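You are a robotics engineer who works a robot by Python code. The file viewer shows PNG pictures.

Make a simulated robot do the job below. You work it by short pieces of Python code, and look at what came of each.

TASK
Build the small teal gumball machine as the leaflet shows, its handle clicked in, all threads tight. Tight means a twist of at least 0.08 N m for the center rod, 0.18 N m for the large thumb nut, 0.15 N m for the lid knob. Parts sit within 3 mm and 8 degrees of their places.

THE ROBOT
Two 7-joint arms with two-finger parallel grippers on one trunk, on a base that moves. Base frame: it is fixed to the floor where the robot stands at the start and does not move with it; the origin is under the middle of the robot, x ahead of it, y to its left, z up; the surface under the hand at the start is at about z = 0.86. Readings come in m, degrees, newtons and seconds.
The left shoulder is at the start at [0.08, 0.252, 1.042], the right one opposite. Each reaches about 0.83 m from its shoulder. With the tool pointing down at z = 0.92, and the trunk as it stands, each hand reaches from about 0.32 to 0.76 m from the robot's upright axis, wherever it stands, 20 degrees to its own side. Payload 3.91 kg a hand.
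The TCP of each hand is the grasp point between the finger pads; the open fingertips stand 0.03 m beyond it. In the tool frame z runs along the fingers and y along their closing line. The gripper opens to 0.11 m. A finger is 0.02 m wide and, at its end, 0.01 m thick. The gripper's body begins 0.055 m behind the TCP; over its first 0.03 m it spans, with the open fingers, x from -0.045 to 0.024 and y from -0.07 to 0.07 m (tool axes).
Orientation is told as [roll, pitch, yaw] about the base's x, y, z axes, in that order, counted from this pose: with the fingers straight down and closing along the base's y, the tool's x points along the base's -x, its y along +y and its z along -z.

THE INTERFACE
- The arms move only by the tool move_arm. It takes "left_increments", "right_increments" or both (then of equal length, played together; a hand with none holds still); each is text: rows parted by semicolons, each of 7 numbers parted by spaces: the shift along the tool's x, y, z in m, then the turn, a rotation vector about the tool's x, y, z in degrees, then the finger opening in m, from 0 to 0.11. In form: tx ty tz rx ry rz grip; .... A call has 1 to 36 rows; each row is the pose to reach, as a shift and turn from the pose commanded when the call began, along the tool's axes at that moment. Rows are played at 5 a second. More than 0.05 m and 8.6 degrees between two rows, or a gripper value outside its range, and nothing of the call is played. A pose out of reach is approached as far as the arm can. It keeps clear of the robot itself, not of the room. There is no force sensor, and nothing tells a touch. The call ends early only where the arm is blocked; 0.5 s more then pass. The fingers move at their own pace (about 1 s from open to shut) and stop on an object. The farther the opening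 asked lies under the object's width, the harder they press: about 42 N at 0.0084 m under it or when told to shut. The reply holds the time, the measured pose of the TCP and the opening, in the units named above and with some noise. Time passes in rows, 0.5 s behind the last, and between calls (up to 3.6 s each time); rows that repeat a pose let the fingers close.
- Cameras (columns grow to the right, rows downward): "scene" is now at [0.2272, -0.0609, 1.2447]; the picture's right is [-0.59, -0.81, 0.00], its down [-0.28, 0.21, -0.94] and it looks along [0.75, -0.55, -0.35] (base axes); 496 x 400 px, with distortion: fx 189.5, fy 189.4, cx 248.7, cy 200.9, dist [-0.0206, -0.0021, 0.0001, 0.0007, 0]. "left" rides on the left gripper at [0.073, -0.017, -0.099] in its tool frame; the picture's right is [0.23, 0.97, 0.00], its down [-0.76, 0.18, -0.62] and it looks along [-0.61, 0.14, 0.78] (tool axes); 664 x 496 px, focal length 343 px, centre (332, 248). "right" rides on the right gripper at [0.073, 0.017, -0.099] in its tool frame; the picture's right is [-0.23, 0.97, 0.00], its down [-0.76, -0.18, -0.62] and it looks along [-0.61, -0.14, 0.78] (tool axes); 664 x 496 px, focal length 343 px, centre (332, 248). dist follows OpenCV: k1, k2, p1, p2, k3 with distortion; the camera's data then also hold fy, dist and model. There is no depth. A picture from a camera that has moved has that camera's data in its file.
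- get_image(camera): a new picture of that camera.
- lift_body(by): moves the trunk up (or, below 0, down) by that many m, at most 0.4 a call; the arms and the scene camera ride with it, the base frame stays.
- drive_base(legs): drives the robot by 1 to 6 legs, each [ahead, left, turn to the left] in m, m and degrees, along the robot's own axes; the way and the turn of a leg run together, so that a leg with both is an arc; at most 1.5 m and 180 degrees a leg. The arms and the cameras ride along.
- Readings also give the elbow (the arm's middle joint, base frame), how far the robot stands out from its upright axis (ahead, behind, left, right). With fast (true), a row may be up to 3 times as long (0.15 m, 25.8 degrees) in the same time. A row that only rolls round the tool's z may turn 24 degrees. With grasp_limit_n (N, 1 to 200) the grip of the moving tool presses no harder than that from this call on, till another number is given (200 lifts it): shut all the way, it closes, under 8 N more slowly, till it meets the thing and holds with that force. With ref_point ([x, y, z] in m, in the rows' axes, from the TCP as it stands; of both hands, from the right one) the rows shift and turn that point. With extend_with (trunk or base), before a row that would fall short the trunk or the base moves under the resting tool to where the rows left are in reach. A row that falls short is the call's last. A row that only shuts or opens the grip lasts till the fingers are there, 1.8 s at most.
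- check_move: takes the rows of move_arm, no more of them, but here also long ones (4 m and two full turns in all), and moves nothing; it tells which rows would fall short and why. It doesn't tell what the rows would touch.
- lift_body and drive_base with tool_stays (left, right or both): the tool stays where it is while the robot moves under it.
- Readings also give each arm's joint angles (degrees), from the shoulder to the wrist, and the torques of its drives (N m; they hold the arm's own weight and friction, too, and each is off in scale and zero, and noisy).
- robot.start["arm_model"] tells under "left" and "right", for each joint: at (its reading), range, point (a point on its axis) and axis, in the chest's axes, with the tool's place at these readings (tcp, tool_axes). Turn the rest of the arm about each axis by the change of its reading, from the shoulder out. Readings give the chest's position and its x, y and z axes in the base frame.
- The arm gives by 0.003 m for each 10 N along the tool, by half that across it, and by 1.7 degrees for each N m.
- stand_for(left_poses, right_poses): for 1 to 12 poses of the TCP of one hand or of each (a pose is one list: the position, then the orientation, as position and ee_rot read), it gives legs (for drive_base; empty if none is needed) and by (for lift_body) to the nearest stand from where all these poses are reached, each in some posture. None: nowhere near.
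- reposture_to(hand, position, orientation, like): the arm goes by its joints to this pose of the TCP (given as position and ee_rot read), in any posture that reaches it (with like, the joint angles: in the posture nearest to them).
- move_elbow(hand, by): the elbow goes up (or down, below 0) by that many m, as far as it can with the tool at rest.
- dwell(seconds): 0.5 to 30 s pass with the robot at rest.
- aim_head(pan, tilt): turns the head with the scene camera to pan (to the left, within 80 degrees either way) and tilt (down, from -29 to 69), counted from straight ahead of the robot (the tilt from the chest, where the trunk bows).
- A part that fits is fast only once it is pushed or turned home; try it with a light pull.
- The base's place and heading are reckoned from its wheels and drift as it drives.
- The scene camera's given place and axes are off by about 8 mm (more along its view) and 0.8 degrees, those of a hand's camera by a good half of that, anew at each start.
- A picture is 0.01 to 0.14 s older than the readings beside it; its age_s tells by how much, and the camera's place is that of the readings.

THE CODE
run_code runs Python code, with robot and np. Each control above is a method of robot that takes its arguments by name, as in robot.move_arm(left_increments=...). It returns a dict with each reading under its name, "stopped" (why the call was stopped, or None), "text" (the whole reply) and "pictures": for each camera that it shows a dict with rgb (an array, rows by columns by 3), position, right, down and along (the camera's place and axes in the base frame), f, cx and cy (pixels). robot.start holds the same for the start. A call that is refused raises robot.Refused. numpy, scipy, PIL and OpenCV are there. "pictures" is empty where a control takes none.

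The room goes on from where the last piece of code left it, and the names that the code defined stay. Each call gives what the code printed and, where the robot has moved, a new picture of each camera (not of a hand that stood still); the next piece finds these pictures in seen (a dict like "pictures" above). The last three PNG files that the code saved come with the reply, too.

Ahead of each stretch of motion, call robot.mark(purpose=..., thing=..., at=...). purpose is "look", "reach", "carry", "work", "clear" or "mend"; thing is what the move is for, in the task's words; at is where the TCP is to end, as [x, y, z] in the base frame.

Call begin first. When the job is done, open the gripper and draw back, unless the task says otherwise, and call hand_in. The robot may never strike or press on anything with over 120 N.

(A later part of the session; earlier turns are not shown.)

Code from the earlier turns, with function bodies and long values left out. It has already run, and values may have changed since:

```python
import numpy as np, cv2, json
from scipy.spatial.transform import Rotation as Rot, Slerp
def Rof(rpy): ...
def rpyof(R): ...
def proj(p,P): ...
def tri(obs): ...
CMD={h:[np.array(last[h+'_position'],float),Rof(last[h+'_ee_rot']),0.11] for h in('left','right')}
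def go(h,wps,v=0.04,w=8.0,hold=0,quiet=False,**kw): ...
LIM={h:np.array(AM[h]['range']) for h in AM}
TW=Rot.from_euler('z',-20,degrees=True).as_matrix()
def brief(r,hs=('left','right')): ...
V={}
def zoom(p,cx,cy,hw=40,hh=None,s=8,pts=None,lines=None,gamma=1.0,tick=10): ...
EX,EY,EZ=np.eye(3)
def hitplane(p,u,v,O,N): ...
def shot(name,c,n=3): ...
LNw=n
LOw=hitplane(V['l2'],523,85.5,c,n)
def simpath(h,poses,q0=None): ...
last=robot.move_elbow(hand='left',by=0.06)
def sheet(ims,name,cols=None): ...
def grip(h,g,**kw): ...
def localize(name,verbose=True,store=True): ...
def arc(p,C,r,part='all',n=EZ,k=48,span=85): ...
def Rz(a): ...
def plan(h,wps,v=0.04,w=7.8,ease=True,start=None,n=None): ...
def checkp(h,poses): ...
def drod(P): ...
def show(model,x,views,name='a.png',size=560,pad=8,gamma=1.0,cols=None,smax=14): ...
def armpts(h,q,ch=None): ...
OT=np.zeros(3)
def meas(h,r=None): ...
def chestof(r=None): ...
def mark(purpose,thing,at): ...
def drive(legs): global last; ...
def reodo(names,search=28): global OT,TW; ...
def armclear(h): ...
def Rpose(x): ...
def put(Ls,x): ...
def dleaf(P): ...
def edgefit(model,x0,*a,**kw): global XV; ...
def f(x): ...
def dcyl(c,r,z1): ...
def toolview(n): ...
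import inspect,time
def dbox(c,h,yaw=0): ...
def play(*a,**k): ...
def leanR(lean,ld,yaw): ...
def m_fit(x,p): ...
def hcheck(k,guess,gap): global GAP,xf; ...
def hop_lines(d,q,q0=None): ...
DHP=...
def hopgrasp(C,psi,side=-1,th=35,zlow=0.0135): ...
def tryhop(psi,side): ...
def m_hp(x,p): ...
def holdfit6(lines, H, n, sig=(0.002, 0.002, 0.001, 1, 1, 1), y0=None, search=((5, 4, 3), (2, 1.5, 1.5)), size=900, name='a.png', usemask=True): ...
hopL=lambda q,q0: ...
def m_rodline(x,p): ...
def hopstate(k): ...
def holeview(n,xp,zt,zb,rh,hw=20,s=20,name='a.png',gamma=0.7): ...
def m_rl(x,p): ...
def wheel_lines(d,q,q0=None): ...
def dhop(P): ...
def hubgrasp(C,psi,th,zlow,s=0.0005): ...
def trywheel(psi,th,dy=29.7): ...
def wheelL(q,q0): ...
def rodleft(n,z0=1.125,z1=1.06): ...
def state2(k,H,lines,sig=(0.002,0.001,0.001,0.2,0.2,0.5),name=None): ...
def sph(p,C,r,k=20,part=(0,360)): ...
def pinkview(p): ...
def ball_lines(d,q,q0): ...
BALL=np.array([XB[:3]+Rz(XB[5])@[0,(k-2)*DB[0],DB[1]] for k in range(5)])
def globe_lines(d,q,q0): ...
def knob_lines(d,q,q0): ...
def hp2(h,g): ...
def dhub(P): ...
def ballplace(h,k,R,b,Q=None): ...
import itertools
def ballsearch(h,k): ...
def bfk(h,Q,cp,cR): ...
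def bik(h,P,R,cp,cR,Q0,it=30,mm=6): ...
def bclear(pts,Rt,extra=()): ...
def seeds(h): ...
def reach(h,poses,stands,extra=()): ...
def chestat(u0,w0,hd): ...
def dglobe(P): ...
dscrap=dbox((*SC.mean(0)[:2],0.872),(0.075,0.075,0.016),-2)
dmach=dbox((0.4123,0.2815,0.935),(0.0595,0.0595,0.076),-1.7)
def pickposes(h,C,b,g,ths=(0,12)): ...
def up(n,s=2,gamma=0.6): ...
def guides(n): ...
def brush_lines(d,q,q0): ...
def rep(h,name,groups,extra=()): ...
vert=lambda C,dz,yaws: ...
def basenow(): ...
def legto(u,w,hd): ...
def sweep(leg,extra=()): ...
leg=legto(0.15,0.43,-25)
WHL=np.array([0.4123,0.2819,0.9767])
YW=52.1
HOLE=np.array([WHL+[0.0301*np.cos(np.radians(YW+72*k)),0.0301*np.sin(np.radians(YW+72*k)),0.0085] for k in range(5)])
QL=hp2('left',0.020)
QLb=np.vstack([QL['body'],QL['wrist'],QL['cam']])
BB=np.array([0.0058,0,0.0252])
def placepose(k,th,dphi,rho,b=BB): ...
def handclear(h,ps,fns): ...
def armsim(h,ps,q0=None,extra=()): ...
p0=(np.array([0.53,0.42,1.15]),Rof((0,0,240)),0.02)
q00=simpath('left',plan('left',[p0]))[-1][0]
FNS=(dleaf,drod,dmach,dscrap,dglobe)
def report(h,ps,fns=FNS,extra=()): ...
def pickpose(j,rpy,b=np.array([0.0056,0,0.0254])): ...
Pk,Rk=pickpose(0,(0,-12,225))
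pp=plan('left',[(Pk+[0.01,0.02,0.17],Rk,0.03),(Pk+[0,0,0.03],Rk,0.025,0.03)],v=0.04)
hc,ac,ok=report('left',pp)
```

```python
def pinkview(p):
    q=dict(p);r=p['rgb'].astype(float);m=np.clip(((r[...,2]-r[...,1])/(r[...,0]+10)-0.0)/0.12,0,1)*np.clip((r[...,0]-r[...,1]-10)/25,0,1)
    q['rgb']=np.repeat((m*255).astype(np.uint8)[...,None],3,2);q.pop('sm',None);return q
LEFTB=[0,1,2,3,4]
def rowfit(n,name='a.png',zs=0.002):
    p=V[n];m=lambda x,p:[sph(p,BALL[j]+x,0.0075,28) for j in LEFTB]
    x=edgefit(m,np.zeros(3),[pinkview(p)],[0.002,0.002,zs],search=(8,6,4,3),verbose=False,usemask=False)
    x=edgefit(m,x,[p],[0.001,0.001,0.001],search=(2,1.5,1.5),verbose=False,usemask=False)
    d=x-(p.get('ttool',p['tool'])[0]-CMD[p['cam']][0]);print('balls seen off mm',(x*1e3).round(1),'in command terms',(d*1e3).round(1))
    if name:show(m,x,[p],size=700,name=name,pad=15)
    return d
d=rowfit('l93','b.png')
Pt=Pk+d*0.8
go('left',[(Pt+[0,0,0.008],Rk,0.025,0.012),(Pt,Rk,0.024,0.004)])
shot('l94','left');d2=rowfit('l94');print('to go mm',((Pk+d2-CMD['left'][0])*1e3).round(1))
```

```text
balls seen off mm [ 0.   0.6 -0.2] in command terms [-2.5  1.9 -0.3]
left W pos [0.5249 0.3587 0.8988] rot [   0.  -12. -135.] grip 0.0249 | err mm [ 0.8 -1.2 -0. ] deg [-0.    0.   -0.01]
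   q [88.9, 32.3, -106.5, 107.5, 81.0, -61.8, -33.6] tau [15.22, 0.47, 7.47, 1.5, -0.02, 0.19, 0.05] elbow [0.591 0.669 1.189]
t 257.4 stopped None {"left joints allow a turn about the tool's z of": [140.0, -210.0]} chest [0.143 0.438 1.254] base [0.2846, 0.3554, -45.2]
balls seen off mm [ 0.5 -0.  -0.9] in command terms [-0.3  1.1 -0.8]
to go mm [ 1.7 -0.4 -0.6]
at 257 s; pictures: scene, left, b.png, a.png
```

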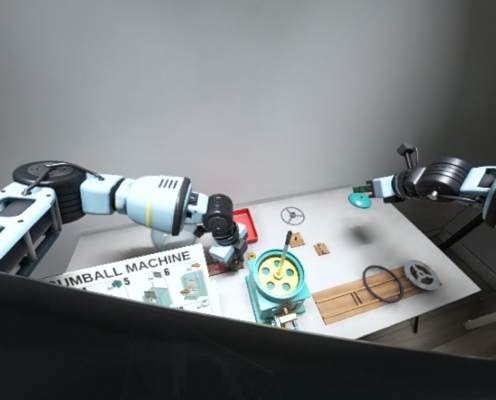

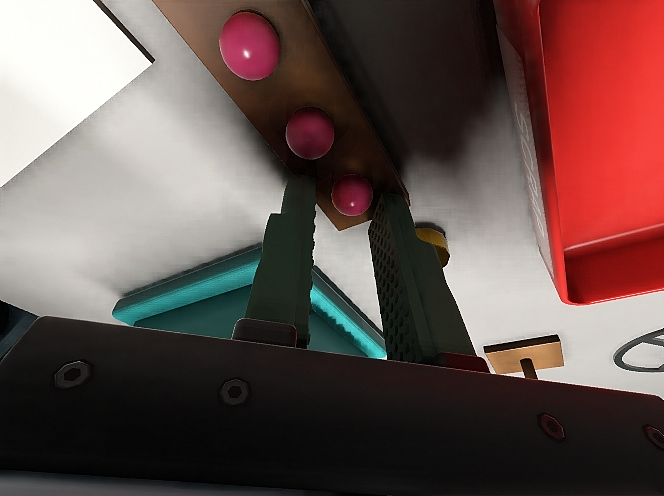

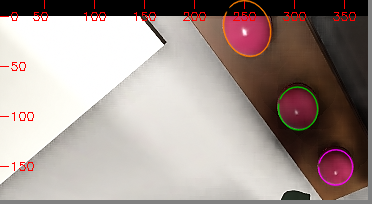

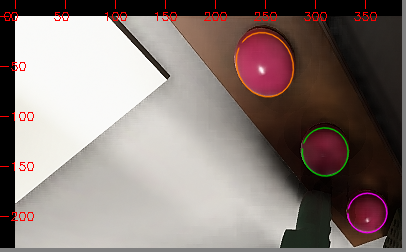

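```python
def ballinhand(n,b0=BB,name=None):
    t=toolview(n);m=lambda x,p:[sph(p,x,0.0075,28)]
    x=edgefit(m,b0,[pinkview(t)],[0.003,0.0003,0.003],search=(8,6,4,3),verbose=False,usemask=False);x=edgefit(m,x,[t],[0.001,0.0002,0.001],search=(2,1.5,1.5),verbose=False,usemask=False)
    print('ball in hand mm',(x*1e3).round(1))
    if name:show(m,x,[t],size=600,pad=25,name=name)
    return x
def closeon(d,lim=15):
    p,R,g=CMD['left'];p2=p+d;play(left=[(p2,R,0.021),(p2,R,0.021),(p2,R,0.0)],grasp_limit_n=lim,quiet=True);print('grip',last['left_grip_width']);return 0.012<last['left_grip_width']<0.017
ok=closeon(0.8*(Pk+d2-CMD['left'][0]));LEFTB.remove(0)
shot('l95','left');b=ballinhand('l95',name='a.png')
Ph,Rh,drop,*_=placepose(0,30,-30,15,b);p,R,g=CMD['left']
pp=plan('left',[(p+[0,0,0.015],None,None,0.01),(p+[-0.003,0,0.11],Rof((-3,-18,223)),None,0.035),(Ph+[0.025,0.015,0.045],Rh,None,0.03),(Ph+[0,0,0.025],Rh,None,0.015)],v=0.035)
hc,ac,ok2=report('left',pp,(dleaf,drod,dhop,dbox((0.4123,0.2815,0.92),(0.0595,0.0595,0.057),-1.7),dscrap));print(drop)
if ok and ok2 and hc.min()>0.008 and ac>0.02:
    mark('carry','gumball',Ph);play(left=pp);shot('l96','left');localize('l96',store=False);b=ballinhand('l96',b)
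```

```text
grip 0.0144
ball in hand mm [ 6.4 -0.4 25.8]
left hand min [0.037 0.009 0.016 0.019 0.035] at [ 8 10  9  0  0] | arm 0.025 at 0 err 0.0 margin [ 72.  50.  41.  32.  51.  44. 130.] q [ 96.  27. -93. 112. 109. -68. -39.]
left 11 rows: every row is in reach
0.012637693280735607
left W pos [0.4409 0.3066 1.0489] rot [  -8.2  -28.9 -140.7] grip 0.0143 | err mm [ 2.2 -0.1  1.7] deg [-0.22 -0.15  0.14]
   q [96.2, 27.4, -93.1, 111.3, 109.4, -67.6, -39.1] tau [15.57, 0.52, 8.34, 0.94, 0.35, 0.32, 0.0] elbow [0.597 0.642 1.232]
t 261.2 stopped None {"left joints allow a turn about the tool's z of": [130.0, -250.0]} chest [0.143 0.438 1.254] base [0.2846, 0.3554, -45.2]
l96 n 4 in 3 med 0.6 true tcp [0.4401 0.3069 1.0493] -read mm [-0.8  0.3  0.4] deg [-0.03  0.04 -0.04] sd [0.5 0.6 0.7]
ball in hand mm [ 4.8  0.8 28.3]
at 261 s; pictures: scene, left, a.png
```

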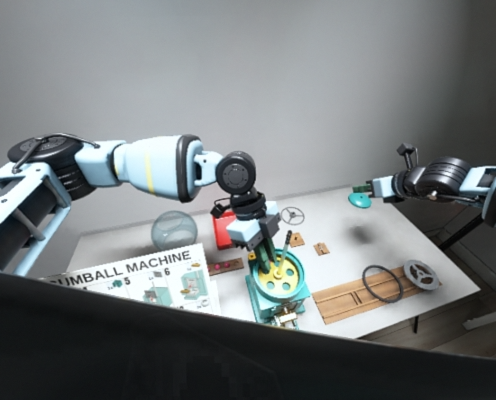

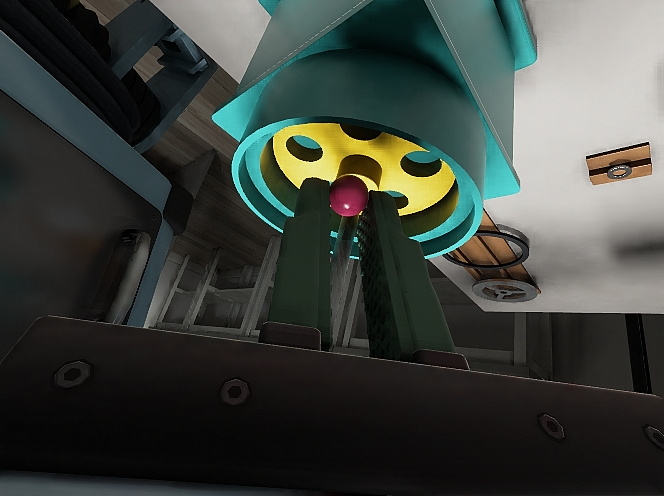

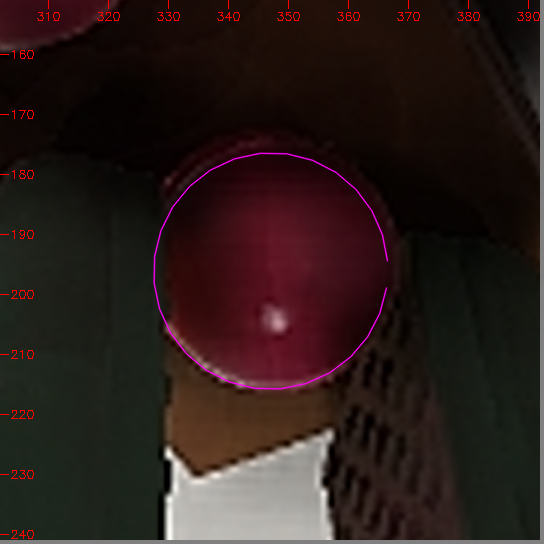

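```python
HOPW=np.array([0.4125,0.2818,0.9657,0,0,-1.8])
def m_hw(x,p):
    a=HOPW.copy();a[:3]+=x[:3];q=Rpose(a).T@(p['position']-a[:3]);q0=Rpose(HOPW).T@(p['position']-HOPW[:3]);o=put(hop_lines(DHP,q,q0),a)
    for k in range(5):
        if k in FILLED:continue
        an=np.radians(YW+x[3]+72*k);C=WHL+x[:3]+[0.0301*np.cos(an),0.0301*np.sin(an),0.0085];L=arc(p,C,0.0093,'far',span=100,k=24);C0=HOLE[k];d=p['position']-C0
        # keep the hole only if the hopper's near wall does not hide it
        t=(1.0105-C0[2])/d[2]
        if np.linalg.norm((C0+d*t)[:2]-HOPW[:2])<0.056:o+=[L]
    return o
FILLED=[]
def machfit(n,name='a.png'):
    p=V[n];x=np.zeros(4)
    for s in((6,4,3),(2,1.5,1.5)):x=edgefit(m_hw,x,[p],[0.002,0.002,0.002,1],search=s,verbose=False)
    d=x[:3]-(p.get('ttool',p['tool'])[0]-CMD[p['cam']][0]);print('machine seen off mm',(x[:3]*1e3).round(1),'yaw',x[3].round(1),'in command terms',(d*1e3).round(1))
    if name:show(m_hw,x,[p],size=800,name=name)
    return d
b=np.array([0.0062,0,0.0255]);Ph,Rh,drop,*_=placepose(0,30,-30,15,b)
d=machfit('l96','b.png');Pt=Ph+0.8*d
go('left',[(Pt+[0,0,0.008],Rh,None,0.01),(Pt,Rh,None,0.004)])
shot('l97','left');d2=machfit('l97');print('to go mm',((Ph+d2-CMD['left'][0])*1e3).round(1))
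```

```text
machine seen off mm [-0.3  1.4  1.4] yaw -0.2 in command terms [-1.8  1.2 -0.7]
left W pos [0.4392 0.3062 1.0225] rot [  -8.2  -28.9 -140.7] grip 0.0143 | err mm [ 2.2 -1.8  0.8] deg [-0.22 -0.15  0.14]
   q [93.5, 27.2, -94.7, 110.8, 106.4, -66.0, -39.8] tau [15.87, 0.01, 8.29, 0.93, 0.36, 0.26, 0.07] elbow [0.599 0.638 1.219]
t 262.6 stopped None {"left joints allow a turn about the tool's z of": [130.0, -250.0]} chest [0.143 0.438 1.254] base [0.2846, 0.3554, -45.2]
machine seen off mm [0.1 0.1 0.6] yaw -0.9 in command terms [-2.1  1.8 -0.2]
to go mm [-0.7  0.9  0.3]
at 263 s; pictures: scene, left, b.png, a.png
```

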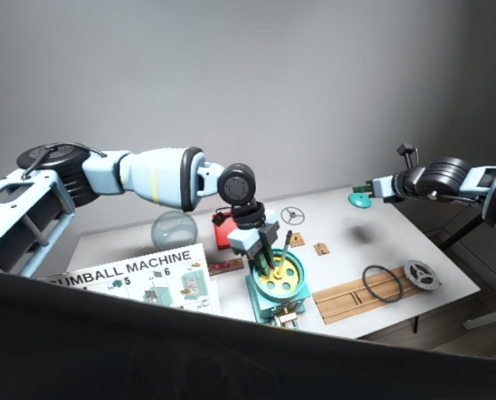

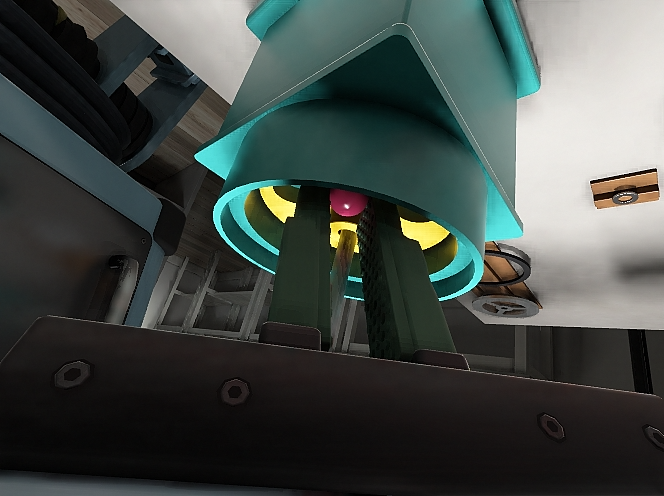

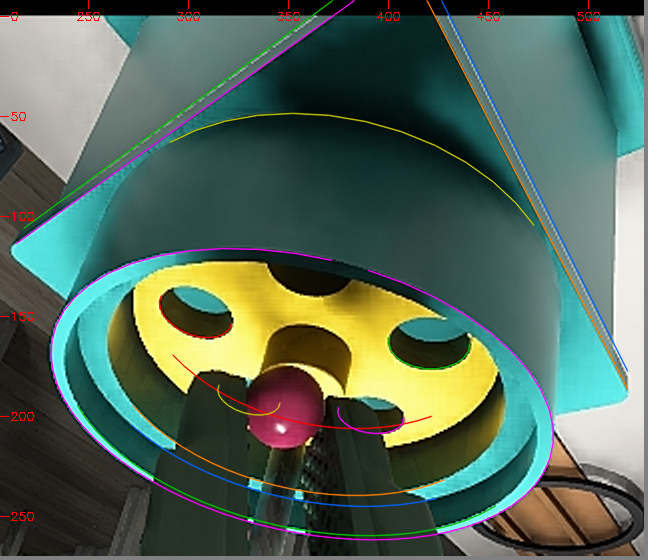

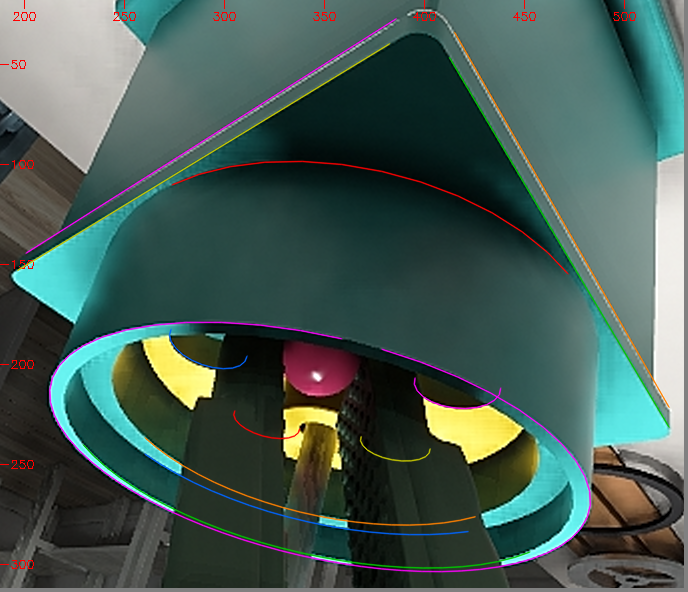

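```python
mark('clear','gumball',CMD['left'][0]+[0,0,0.04])
grip('left',0.0205,quiet=True);print(last['left_grip_width'])
sheet([zoom(V[n],110,140,120,140,3,tick=20,gamma=0.8) for n in('r89','r90')]+[zoom(V['r57'],100,210,110,110,3,tick=20)],'a.png')
sheet([V['l28']['rgb'],V['l32']['rgb']],'b.png')
```

```text
0.0207
at 263 s; pictures: scene, left, a.png, b.png
```

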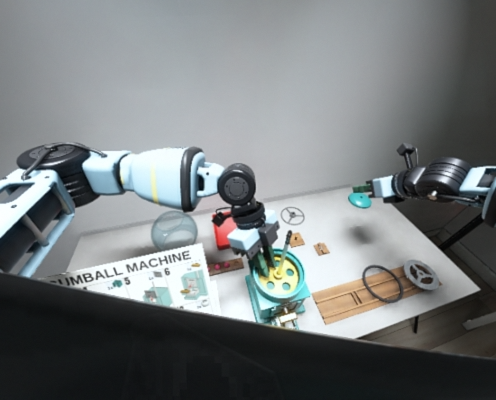

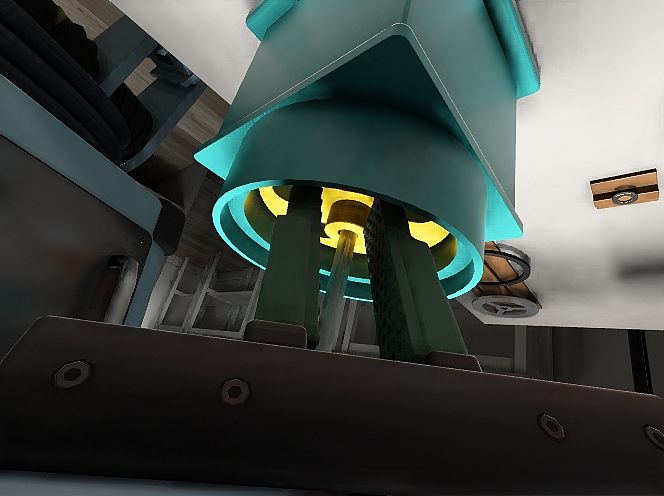

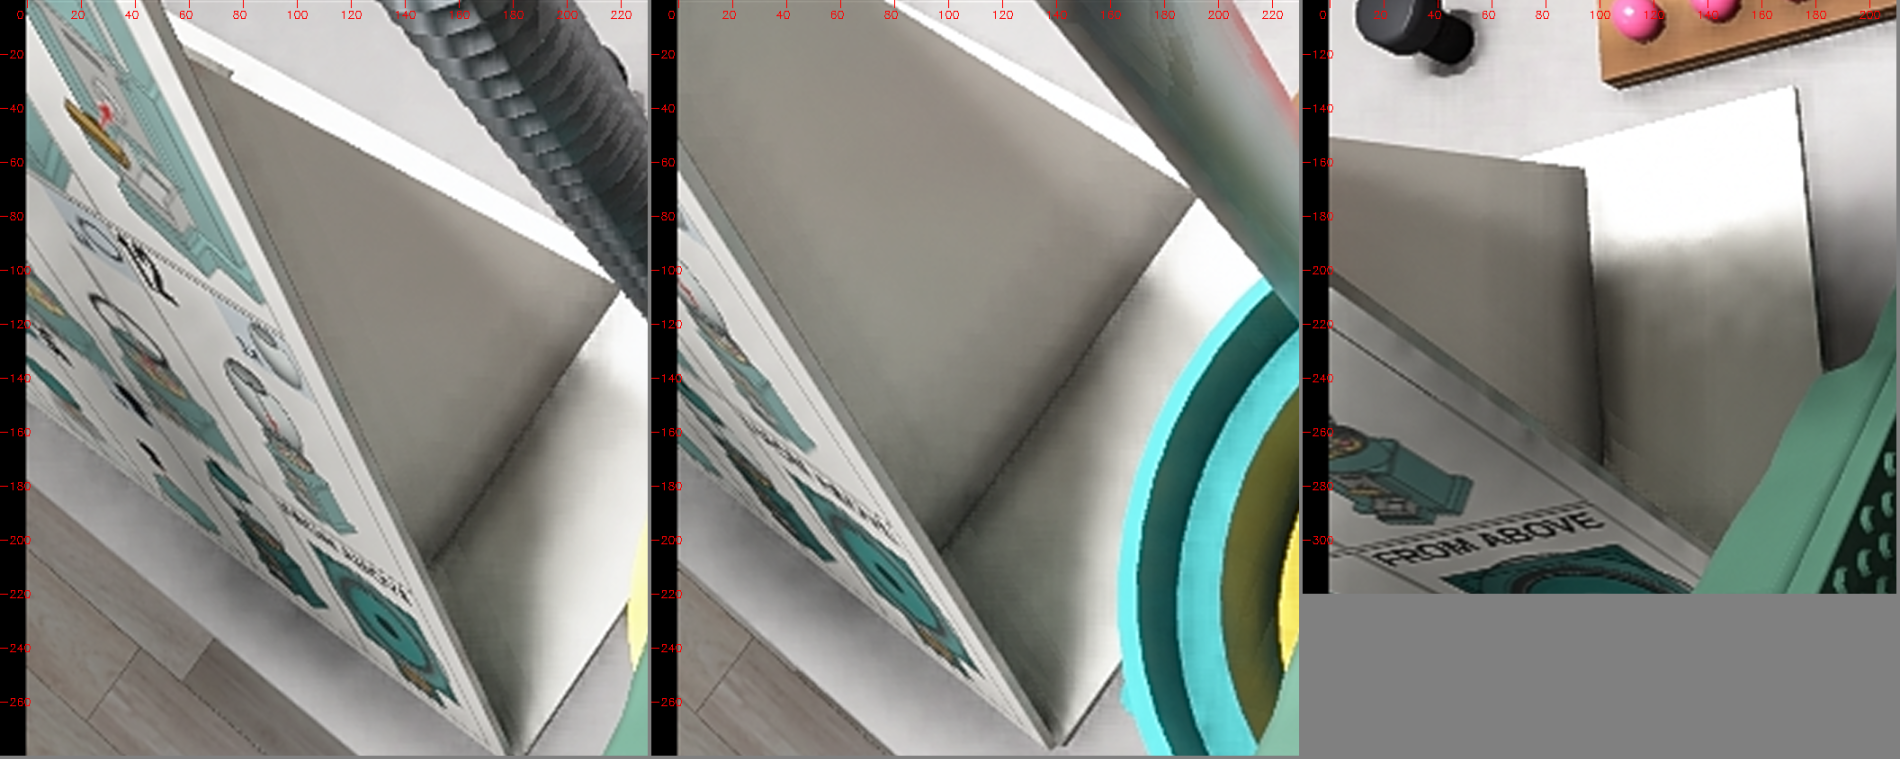

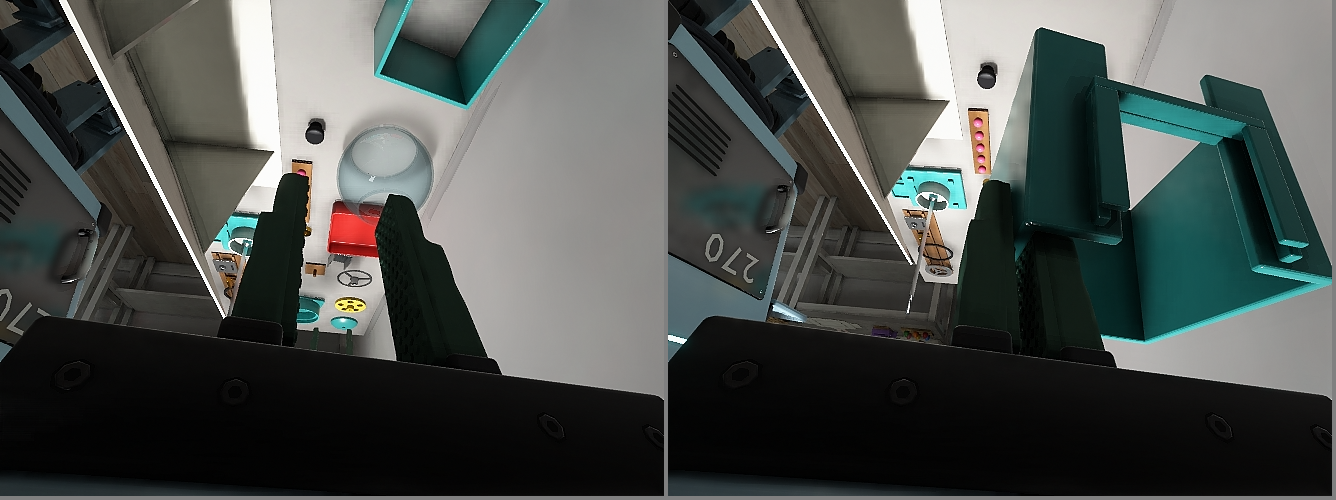

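```python
RB,e=tri([(V['r57'],94.5,162.5),(V['r89'],219,107),(V['l28'],274,152)]);RBt=hitplane(V['l28'],205,252,RB,EY);print(RB,e,RBt)
def drib(P):
    n=np.array([RB[2]-RBt[2],0,RBt[0]-RB[0]])*-1;n=n/np.linalg.norm(n)*np.sign(n[0]);a=np.maximum((P-RB)@n,0);front=np.maximum((P-LOw)@LNw*np.sign(LNw[2]),0)
    return np.sqrt(a*a+front**2+(P[:,1]-RB[1])**2)
def dleaf2(P):return np.minimum(dleaf(P),drib(P))
def dstack(P):return np.minimum(dbox((0.4123,0.2815,0.918),(0.0595,0.0595,0.059),-1.7)(P),dcyl(HOPW[:2],0.058,1.0105)(P))
dfront=dbox((0.335,0.283,0.905),(0.03,0.035,0.045))
def thin(Q,step=0.012):
    _,i=np.unique(np.round(Q/step).astype(int),axis=0,return_index=True);return Q[i]
def route(h,goal,fns,marg,start=None,g=None,held=None,v=0.04,nv=2,seed=0,iters=260,am=0.024,init=None,yawdir=None,extra=(drib,),verbose=True):
    """shortest way to goal by nv via poses that keeps the margins"""
    rng=np.random.default_rng(seed);st=start or tuple(CMD[h]);g=st[2] if g is None else g;Q=thin(np.vstack(list(hp2(h,max(g,st[2],0.015)).values())))
    if held is not None:Q=np.vstack([Q,held])
    a=rpyof(st[1]);b=rpyof(goal[1]);dy=(b[2]-a[2]+180)%360-180 if yawdir is None else (b[2]-a[2])%360-(360 if yawdir<0 else 0);b[2]=a[2]+dy
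    c=chestof();q0=np.array(last[h+'_joint angles']) if start is None else simpath(h,plan(h,[start]))[-1][0]
    ends=np.array([[fn(Q@R.T+p).min() for fn in fns] for p,R in(st[:2],goal[:2])]);marg=np.array(marg)
    fr=np.arange(1,nv+1)/(nv+1);X=np.array([np.r_[st[0]+(goal[0]-st[0])*f,a+(b-a)*f] for f in fr])
    def ps(X,vv=v,w=7.8):return plan(h,[(x[:3],x[3:],g) for x in X]+[(goal[0],goal[1],g)],v=vv,w=w,start=st)
    def cost(X,arm=False):
        pp=ps(X,0.03,9);P=np.array([p[0] for p in pp]);R=np.array([p[1] for p in pp]);A=(np.einsum('nij,kj->nki',R,Q)+P[:,None]).reshape(-1,3)
        D=np.array([fn(A).reshape(len(pp),-1).min(1) for fn in fns]).T
        d0=np.linalg.norm(P-st[0],axis=1)[:,None];d1=np.linalg.norm(P-goal[0],axis=1)[:,None];need=np.minimum(marg,np.minimum(ends[0]-0.001+0.1*d0,ends[1]-0.001+0.1*d1))
        N=[st[:2]]+[(x[:3],Rof(x[3:])) for x in X]+[goal[:2]];L=sum(np.hypot(np.linalg.norm(p2[0]-p1[0]),0.0022*np.degrees(Rot.from_matrix(p1[1].T@p2[1]).magnitude())) for p1,p2 in zip(N[:-1],N[1:]))
        pen=np.maximum(need-D,0);J=L+12*pen.sum()+20*pen.max()
        if arm:
            o=np.array([t[0] for t in simpath(h,pp[1::2]+pp[-1:],q0)]);p_,Rt,pts,_=bfk(h,o,c[0],c[1]);cl=bclear(pts,Rt,extra);m=np.minimum(o-LIM[h][:,0],LIM[h][:,1]-o).min(1)
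            J+=10*np.maximum(min(am,cl[-1]-0.002)-cl,0).sum()+0.01*np.maximum(min(5,m[-1])-m,0).sum()
        return J
    C=[X+np.r_[0,0,dz,0,0,0] for dz in(0,0.06,0.12,0.2)]+([np.array(init,float)] if init is not None else []);X=min(C,key=cost)
    for arm,n in((False,iters),(True,iters//5)):
        best=cost(X,arm)
        if arm and best<cost(X)+1e-4:break
        for i in range(n):
            s=(1-i/n)*(0.5 if arm else 1)+0.1;Y=X+rng.normal(size=X.shape)*np.r_[0.025,0.025,0.025,4,4,8]*s*(rng.random(X.shape)<0.45);J=cost(Y,arm)
            if J<best:X,best=Y,J
    if verbose:print('vias',X.round(3).tolist(),'cost',round(best,3))
    return [(x[:3],Rof(x[3:]),g) for x in X]+[(goal[0],goal[1],g)]
FN2=(dleaf2,drod,dstack,dscrap,dglobe,dfront);MG=(0.02,0.018,0.015,0.02,0.02,0.02)
FILLED=[0]
p,R,g=CMD['left'];up=(p+[0.002,0.002,0.033],R,0.0205)
Pk,Rk=pickpose(4,(0,0,300));t0=time.time()
wp=route('left',(Pk+[0,0,0.03],Rk),FN2,MG,start=up,g=0.025);print(time.time()-t0)
pp=plan('left',[(p+[0,0,0.01],None,None,0.008),up+(0.02,)]+wp,v=0.04);hc,ac,ok=report('left',pp+[(Pk,Rk,0.024)],FN2,(drib,))
```

```text
[0.484  0.5115 0.8648] [array([-0.6,  0.5]), array([0.6, 0. ]), array([0.1, 0.1])] [0.4255 0.5115 1.0632]
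vias [[0.478, 0.348, 1.054, -16.483, -21.765, -118.491], [0.508, 0.389, 1.012, -14.82, -10.844, -99.552]] cost 0.311
4.33540678024292
left hand min [0.016 0.008 0.    0.059 0.013 0.069] at [15  0  0 12 15  0] | arm 0.031 at 14 err 0.0 margin [ 69.  50.  30.  19.  53.  45. 125.] q [  95.   45. -117.  122.   70.  -67.   47.]
left 16 rows: every row is in reach
at 263 s; pictures: scene
```

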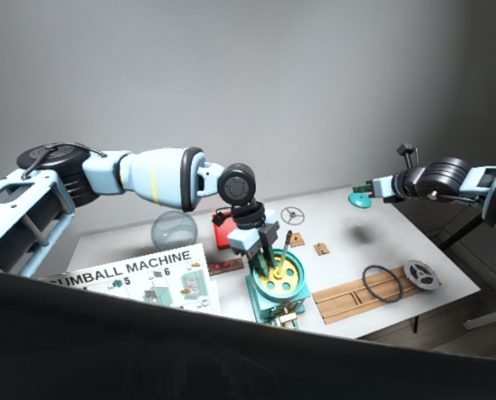

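```python
def bestpick(j,yaws,ths=(0,-5,5)):
    o=[]
    for y in yaws:
        for th in ths:
            P,R=pickpose(j,(0,th,y));c=handclear('left',[(P,R,0.024)],FN2)[0];F=hp2('left',0.025)['finger']@R.T+P
            nb=min([np.linalg.norm(F-BALL[i],axis=1).min()-0.0075 for i in LEFTB if i!=j]+[1]);o.append((round(min(c.min(),0.025,nb+0.014)-abs(th)*2e-4,4),y,th,round(nb,4)))
    o.sort(reverse=True);print(o[:5]);return (0,o[0][2],o[0][1])
def goball(j,rpy,k,first):
    Pk,Rk=pickpose(j,rpy);p,R,g=CMD['left']
    wp=route('left',(Pk+[0,0,0.03],Rk),FN2,MG,start=first[-1][:3],g=0.025,iters=600,**RKW)
    pp=plan('left',first+wp,v=0.04);hc,ac,ok=report('left',pp[len(first)+1:]+[(Pk,Rk,0.024)],FN2,(drib,));r=checkp('left',pp)
    if not(ok and 'every row' in r['text'] and hc.min()>0.006 and ac>0.018):print('not run');return None
    n=next(i for i,a in enumerate(pp) if a[0][2]>=first[-1][0][2]-0.002)+1
    play(left=pp[:n],quiet=True);shot('l%da'%k,'left',1);mark('reach','gumball',Pk);play(left=pp[n:]);armclear('left');shot('l%d'%k,'left');return Pk,Rk
RKW={}
def upout(dz=0.036):
    p,R,g=CMD['left'];return [(p+[0,0,0.01],R,0.0205,0.008),(p+[0,0,dz],R,0.0205,0.02)]
rp=bestpick(4,range(280,340,5));res=goball(4,rp,98,upout())
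if res:Pk,Rk=res;d=rowfit('l98','b.png');sheet([zoom(V['l98a'],350,140,130,100,4)],'a.png')
```

```text
[(np.float64(0.0143), 290, 0, np.float64(0.0049)), (np.float64(0.014), 295, 0, np.float64(0.0038)), (np.float64(0.0137), 285, 0, np.float64(0.0062)), (np.float64(0.0135), 295, -5, np.float64(0.0037)), (np.float64(0.0135), 290, 5, np.float64(0.0048))]
vias [[0.466, 0.338, 1.054, -16.445, -21.814, -124.166], [0.494, 0.386, 1.008, -20.011, -9.882, -104.456]] cost 0.298
left hand min [0.02  0.029 0.011 0.06  0.014 0.102] at [ 2  0  0  8 11  0] | arm 0.03 at 10 err 0.0 margin [ 69.  53.  29.  19.  52.  44. 134.] q [  96.   45. -118.  123.   70.  -66.   38.]
left 12 rows: every row is in reach
left 14 rows: every row is in reach
left W pos [0.5325 0.4718 0.9292] rot [ -0.4  -0.3 -69.5] grip 0.0246 | err mm [ 0.5 -1.5  0.8] deg [-0.42  0.27  0.49]
   q [99.0, 46.2, -115.8, 124.7, 74.2, -68.5, 37.1] tau [13.87, -0.03, 6.94, 1.76, -0.05, -0.15, -0.01] elbow [0.584 0.749 1.235]
t 266.9 stopped None {"left joints allow a turn about the tool's z of": [210.0, -140.0]} chest [0.143 0.438 1.254] base [0.2846, 0.3554, -45.2]
left arm: leaf 0.033 rod 0.175
balls seen off mm [0.7 0.4 0.6] in command terms [ 0.1  2.  -0.2]
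at 267 s; pictures: scene, left, b.png, a.png
```

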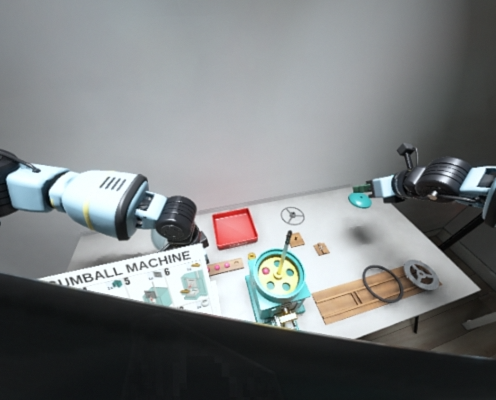

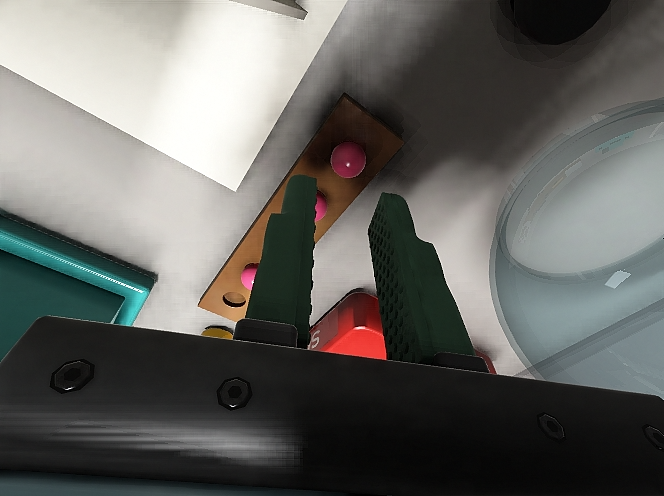

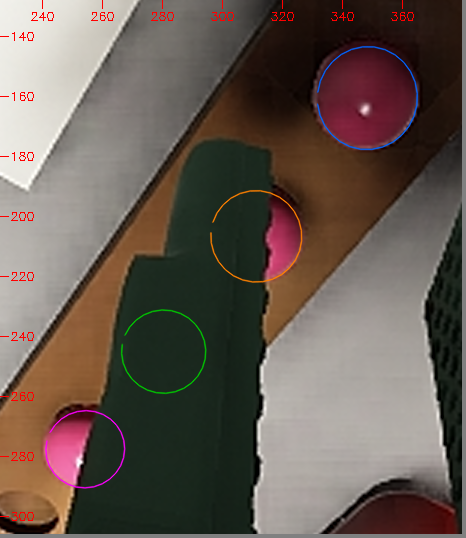

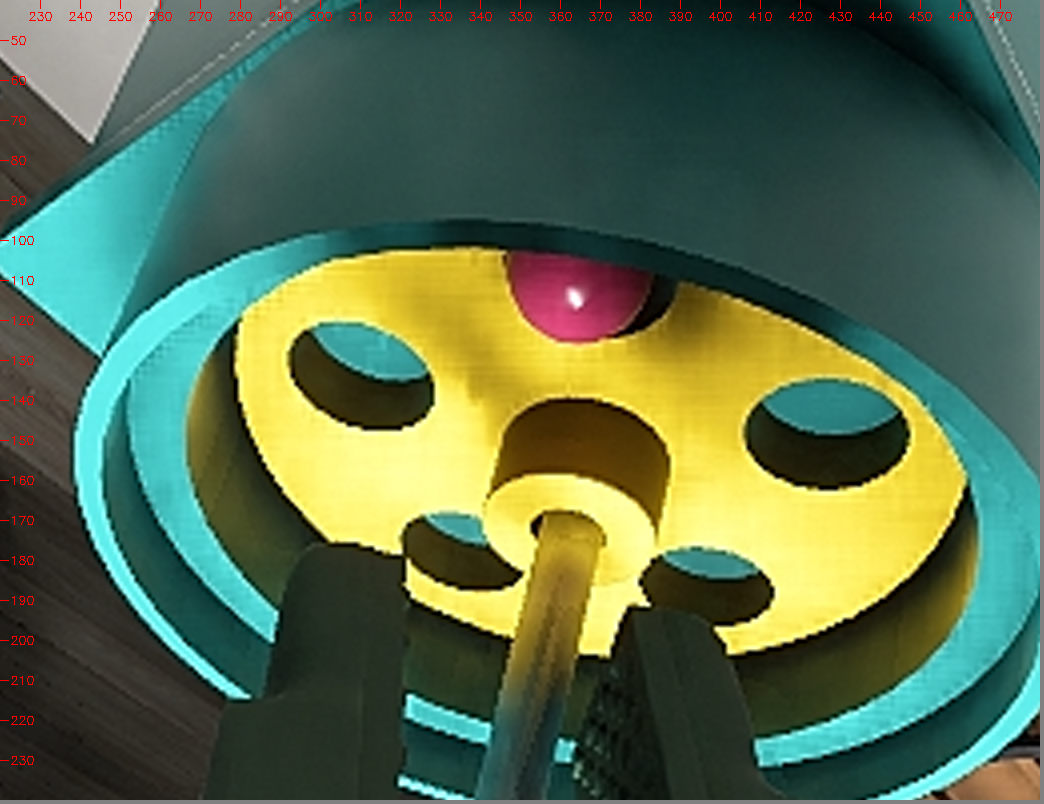

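```python
def takeball(j,k,Pk,Rk,d):
    Pt=Pk+d*0.8;go('left',[(Pt+[0,0,0.008],Rk,0.025,0.012),(Pt,Rk,0.025,0.004)],quiet=True)
    shot('l%d'%k,'left');d2=rowfit('l%d'%k,None,0.0008);e=Pk+d2-CMD['left'][0];print('to go mm',(e*1e3).round(1))
    if np.linalg.norm(e)>0.004:return False
    ok=closeon(0.8*e*(np.linalg.norm(e)>0.0008));shot('l%db'%k,'left',2);print('ball at px',ballpx('l%db'%k))
    if ok:LEFTB.remove(j)
    return ok
def ballpx(n):
    m=pinkview(V[n])['rgb'][165:230,320:380,0]>128;ys,xs_=np.nonzero(m);return (round(xs_.mean()+320,1),round(ys.mean()+165,1),len(ys)) if len(ys) else None
print(ballpx('l95'),ballpx('l96'),proj(toolview('l96'),[0.0056,0,0.0254]))
ok=takeball(4,99,Pk,Rk,d)
b=np.array([0.0058,0,0.0254]);Ph,Rh,drop,*_=placepose(1,30,30,-15,b);p,R,g=CMD['left'];first=[(p+[0,0,0.012],R,0.0,0.008),(p+[0,0,0.03],R,0.0,0.02)]
wp=route('left',(Ph+[0,0,0.028],Rh),FN2,MG,start=first[-1][:3],iters=700,nv=3,held=b[None]+[[0,0,0.0075]])
pp=plan('left',first+wp[:-1]+[wp[-1]+(0.025,)],v=0.035);hc,ac,ok2=report('left',pp,FN2,(drib,))
```

```text
(np.float64(350.6), np.float64(195.4), 858) (np.float64(348.0), np.float64(198.6), 1000) [[347.4087 198.6925]]
balls seen off mm [1.4 0.6 0.7] in command terms [-1.3  2.   0.7]
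to go mm [-1.4  0.5  0.8]
grip 0.0147
ball at px (np.float64(345.4), np.float64(199.1), 997)
vias [[0.511, 0.427, 1.026, -17.318, 17.664, -73.448], [0.465, 0.383, 1.079, 2.107, -3.481, -65.874], [0.419, 0.345, 1.069, 7.183, -19.85, -57.333]] cost 0.365
left hand min [0.014 0.009 0.008 0.067 0.017 0.07 ] at [11 15 15  0  0 15] | arm 0.029 at 2 err 0.0 margin [51. 23. 29.  7. 53. 29. 52.] q [ 117.   -0. -107.  133.   69.  -86.  120.]
left 16 rows: every row is in reach
at 270 s; pictures: scene, left
```

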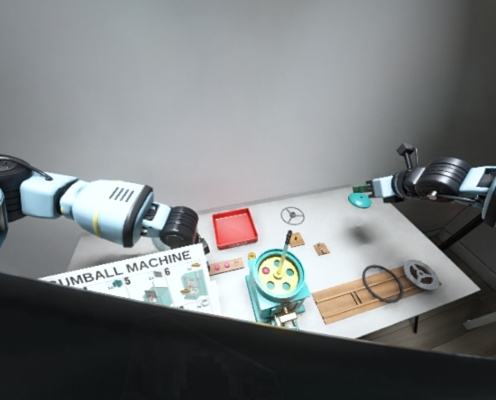

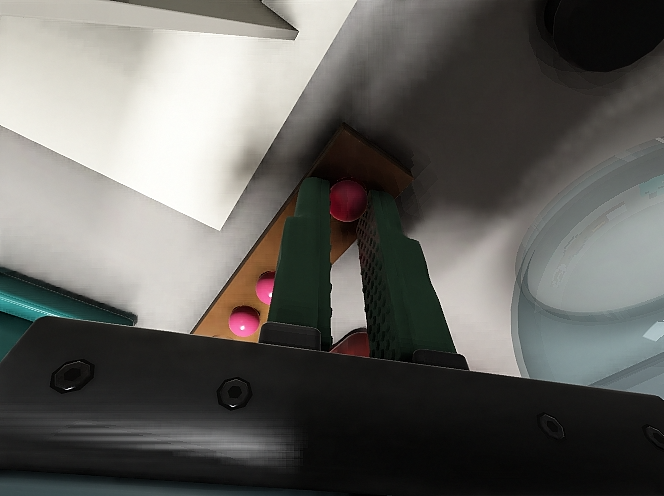

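```python
def putball(k,kk,Ph,Rh,pp):
    mark('carry','gumball',Ph);play(left=pp);shot('l%d'%kk,'left');px=ballpx('l%d'%kk);print('ball px',px);armclear('left')
    if last['stopped'] or last['left_grip_width']<0.012:return False
    d=machfit('l%d'%kk,'b.png');Pt=Ph+0.8*d
    if np.linalg.norm(d)>0.006:return False
    go('left',[(Pt+[0,0,0.008],Rh,None,0.01),(Pt,Rh,None,0.004)],quiet=True)
    shot('l%db'%kk,'left');d2=machfit('l%db'%kk);e=Ph+d2-CMD['left'][0];print('to go mm',(e*1e3).round(1));return e
pp=plan('left',first+wp[:-1]+[wp[-1]+(0.022,)],v=0.03)
if ok and ok2:e=putball(1,100,Ph,Rh,pp)
```

```text
left W pos [0.3904 0.3077 1.0499] rot [  8.2 -29.1 -42.9] grip 0.0147 | err mm [ 2.7 -1.2 -1.3] deg [-0.34  0.02  0.04]
   q [115.1, 0.2, -106.9, 132.4, 67.7, -87.1, 119.2] tau [12.49, 2.8, 6.55, 0.04, -0.42, -0.27, -0.04] elbow [0.546 0.494 1.339]
t 273.2 stopped None {"left joints allow a turn about the tool's z of": [180.0, -60.0]} chest [0.143 0.438 1.255] base [0.2846, 0.3554, -45.2]
ball px (np.float64(349.0), np.float64(204.2), 916)
left arm: leaf 0.077 rod 0.046
machine seen off mm [ 1.3  1.9 -0.6] yaw 0.8 in command terms [-1.4  3.1  0.7]
machine seen off mm [0.8 1.2 1. ] yaw 0.2 in command terms [-1.9  1.6  0.4]
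to go mm [-0.7 -0.9 -0.2]
at 275 s; pictures: scene, left, b.png, a.png
```

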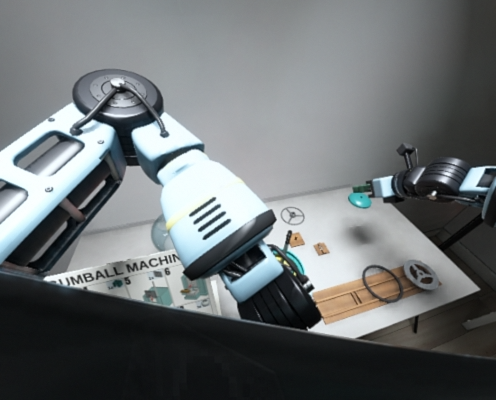

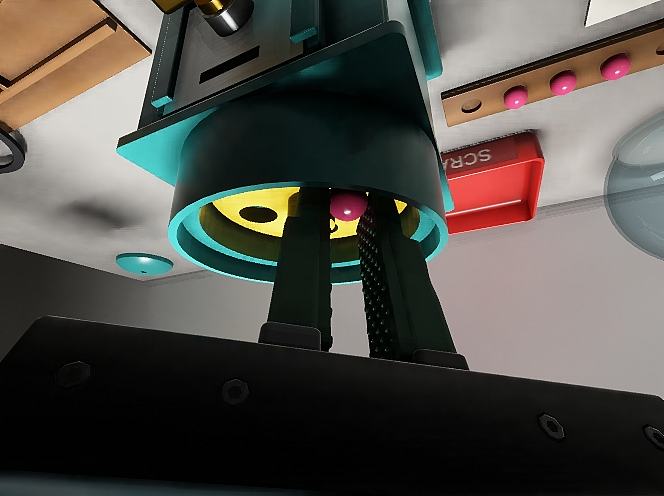

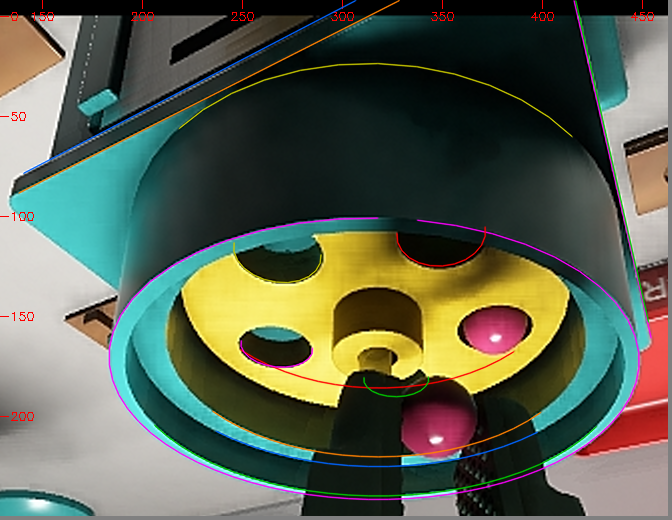

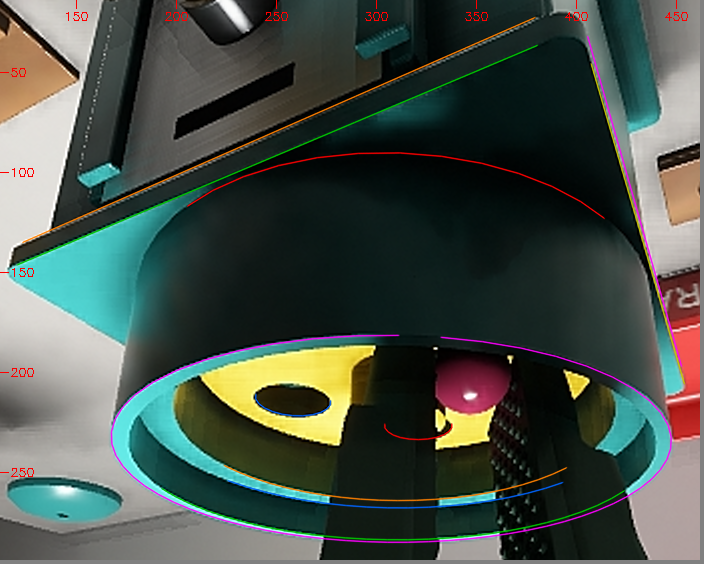

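```python
import inspect
mark('clear','gumball',CMD['left'][0]+[0,0,0.036]);grip('left',0.0205,quiet=True);shot('l101','left');FILLED=[0,1]
print(RKW)
```

```text
{}
at 275 s; pictures: scene, left
```

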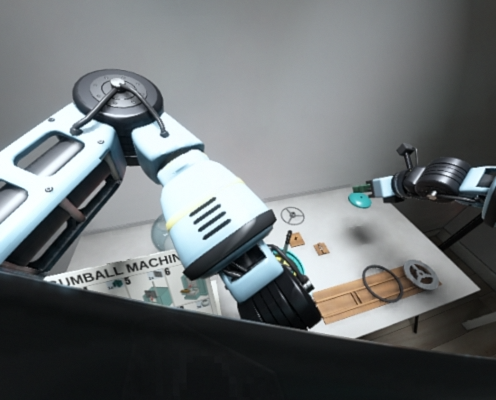

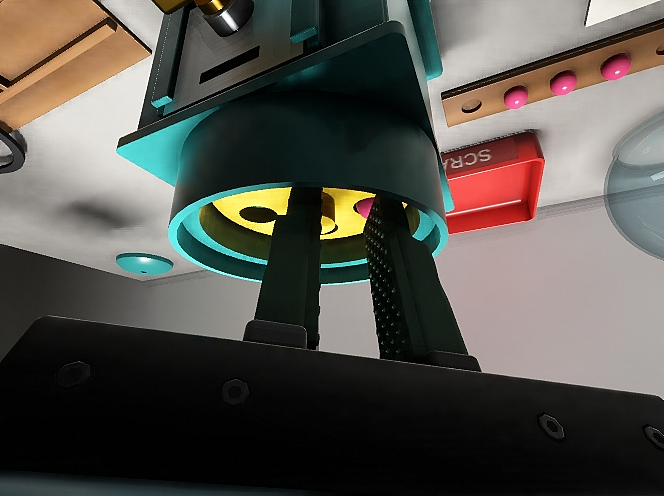

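```python
rp=bestpick(3,[310,317,325,332,340]);RKW={}
out=goball(3,rp,102,upout())
if out:
    Pk,Rk=out;d=rowfit('l102','b.png')
    p=V['l102a'];u,v=proj(p,WHL[:3] if np.ndim(WHL) else WHL)[0];zoom(p,u,v,130,90,5).save('a.png') if hasattr(zoom(p,u,v,130,90,5),'save') else sheet([zoom(p,u,v,130,90,5)],'a.png')
```

```text
[(np.float64(0.0122), 310, 5, np.float64(-0.0008)), (np.float64(0.0109), 340, 0, np.float64(-0.0021)), (np.float64(0.0108), 340, -5, np.float64(-0.0022)), (np.float64(0.0105), 332, 0, np.float64(-0.0035)), (np.float64(0.0098), 317, 5, np.float64(-0.0032))]
vias [[0.414, 0.364, 1.136, 4.781, -6.988, -33.225], [0.554, 0.38, 0.991, 5.745, 2.085, -29.592]] cost 0.416
left hand min [0.017 0.012 0.035 0.044 0.025 0.098] at [ 7  1  0 10 12  0] | arm 0.041 at 6 err 0.0 margin [51. 29. 33. 10. 65. 28. 57.] q [  94.   38. -114.  115.   78.  -70.   55.]
left 13 rows: every row is in reach
left 15 rows: every row is in reach
left W pos [0.5354 0.4429 0.9265] rot [ -0.2   4.7 -49.9] grip 0.0246 | err mm [ 1.3  0.3 -1.4] deg [-0.36 -0.04  0.1 ]
   q [96.6, 39.5, -112.1, 117.5, 80.5, -72.5, 54.6] tau [15.2, 0.69, 7.46, 1.72, 0.05, -0.1, 0.04] elbow [0.593 0.711 1.228]
t 279.7 stopped None {"left joints allow a turn about the tool's z of": [220.0, -120.0]} chest [0.143 0.438 1.254] base [0.2846, 0.3554, -45.2]
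left arm: leaf 0.045 rod 0.149
balls seen off mm [1.5 0.4 0.6] in command terms [0.2 0.1 2. ]
at 280 s; pictures: scene, left, b.png, a.png
```

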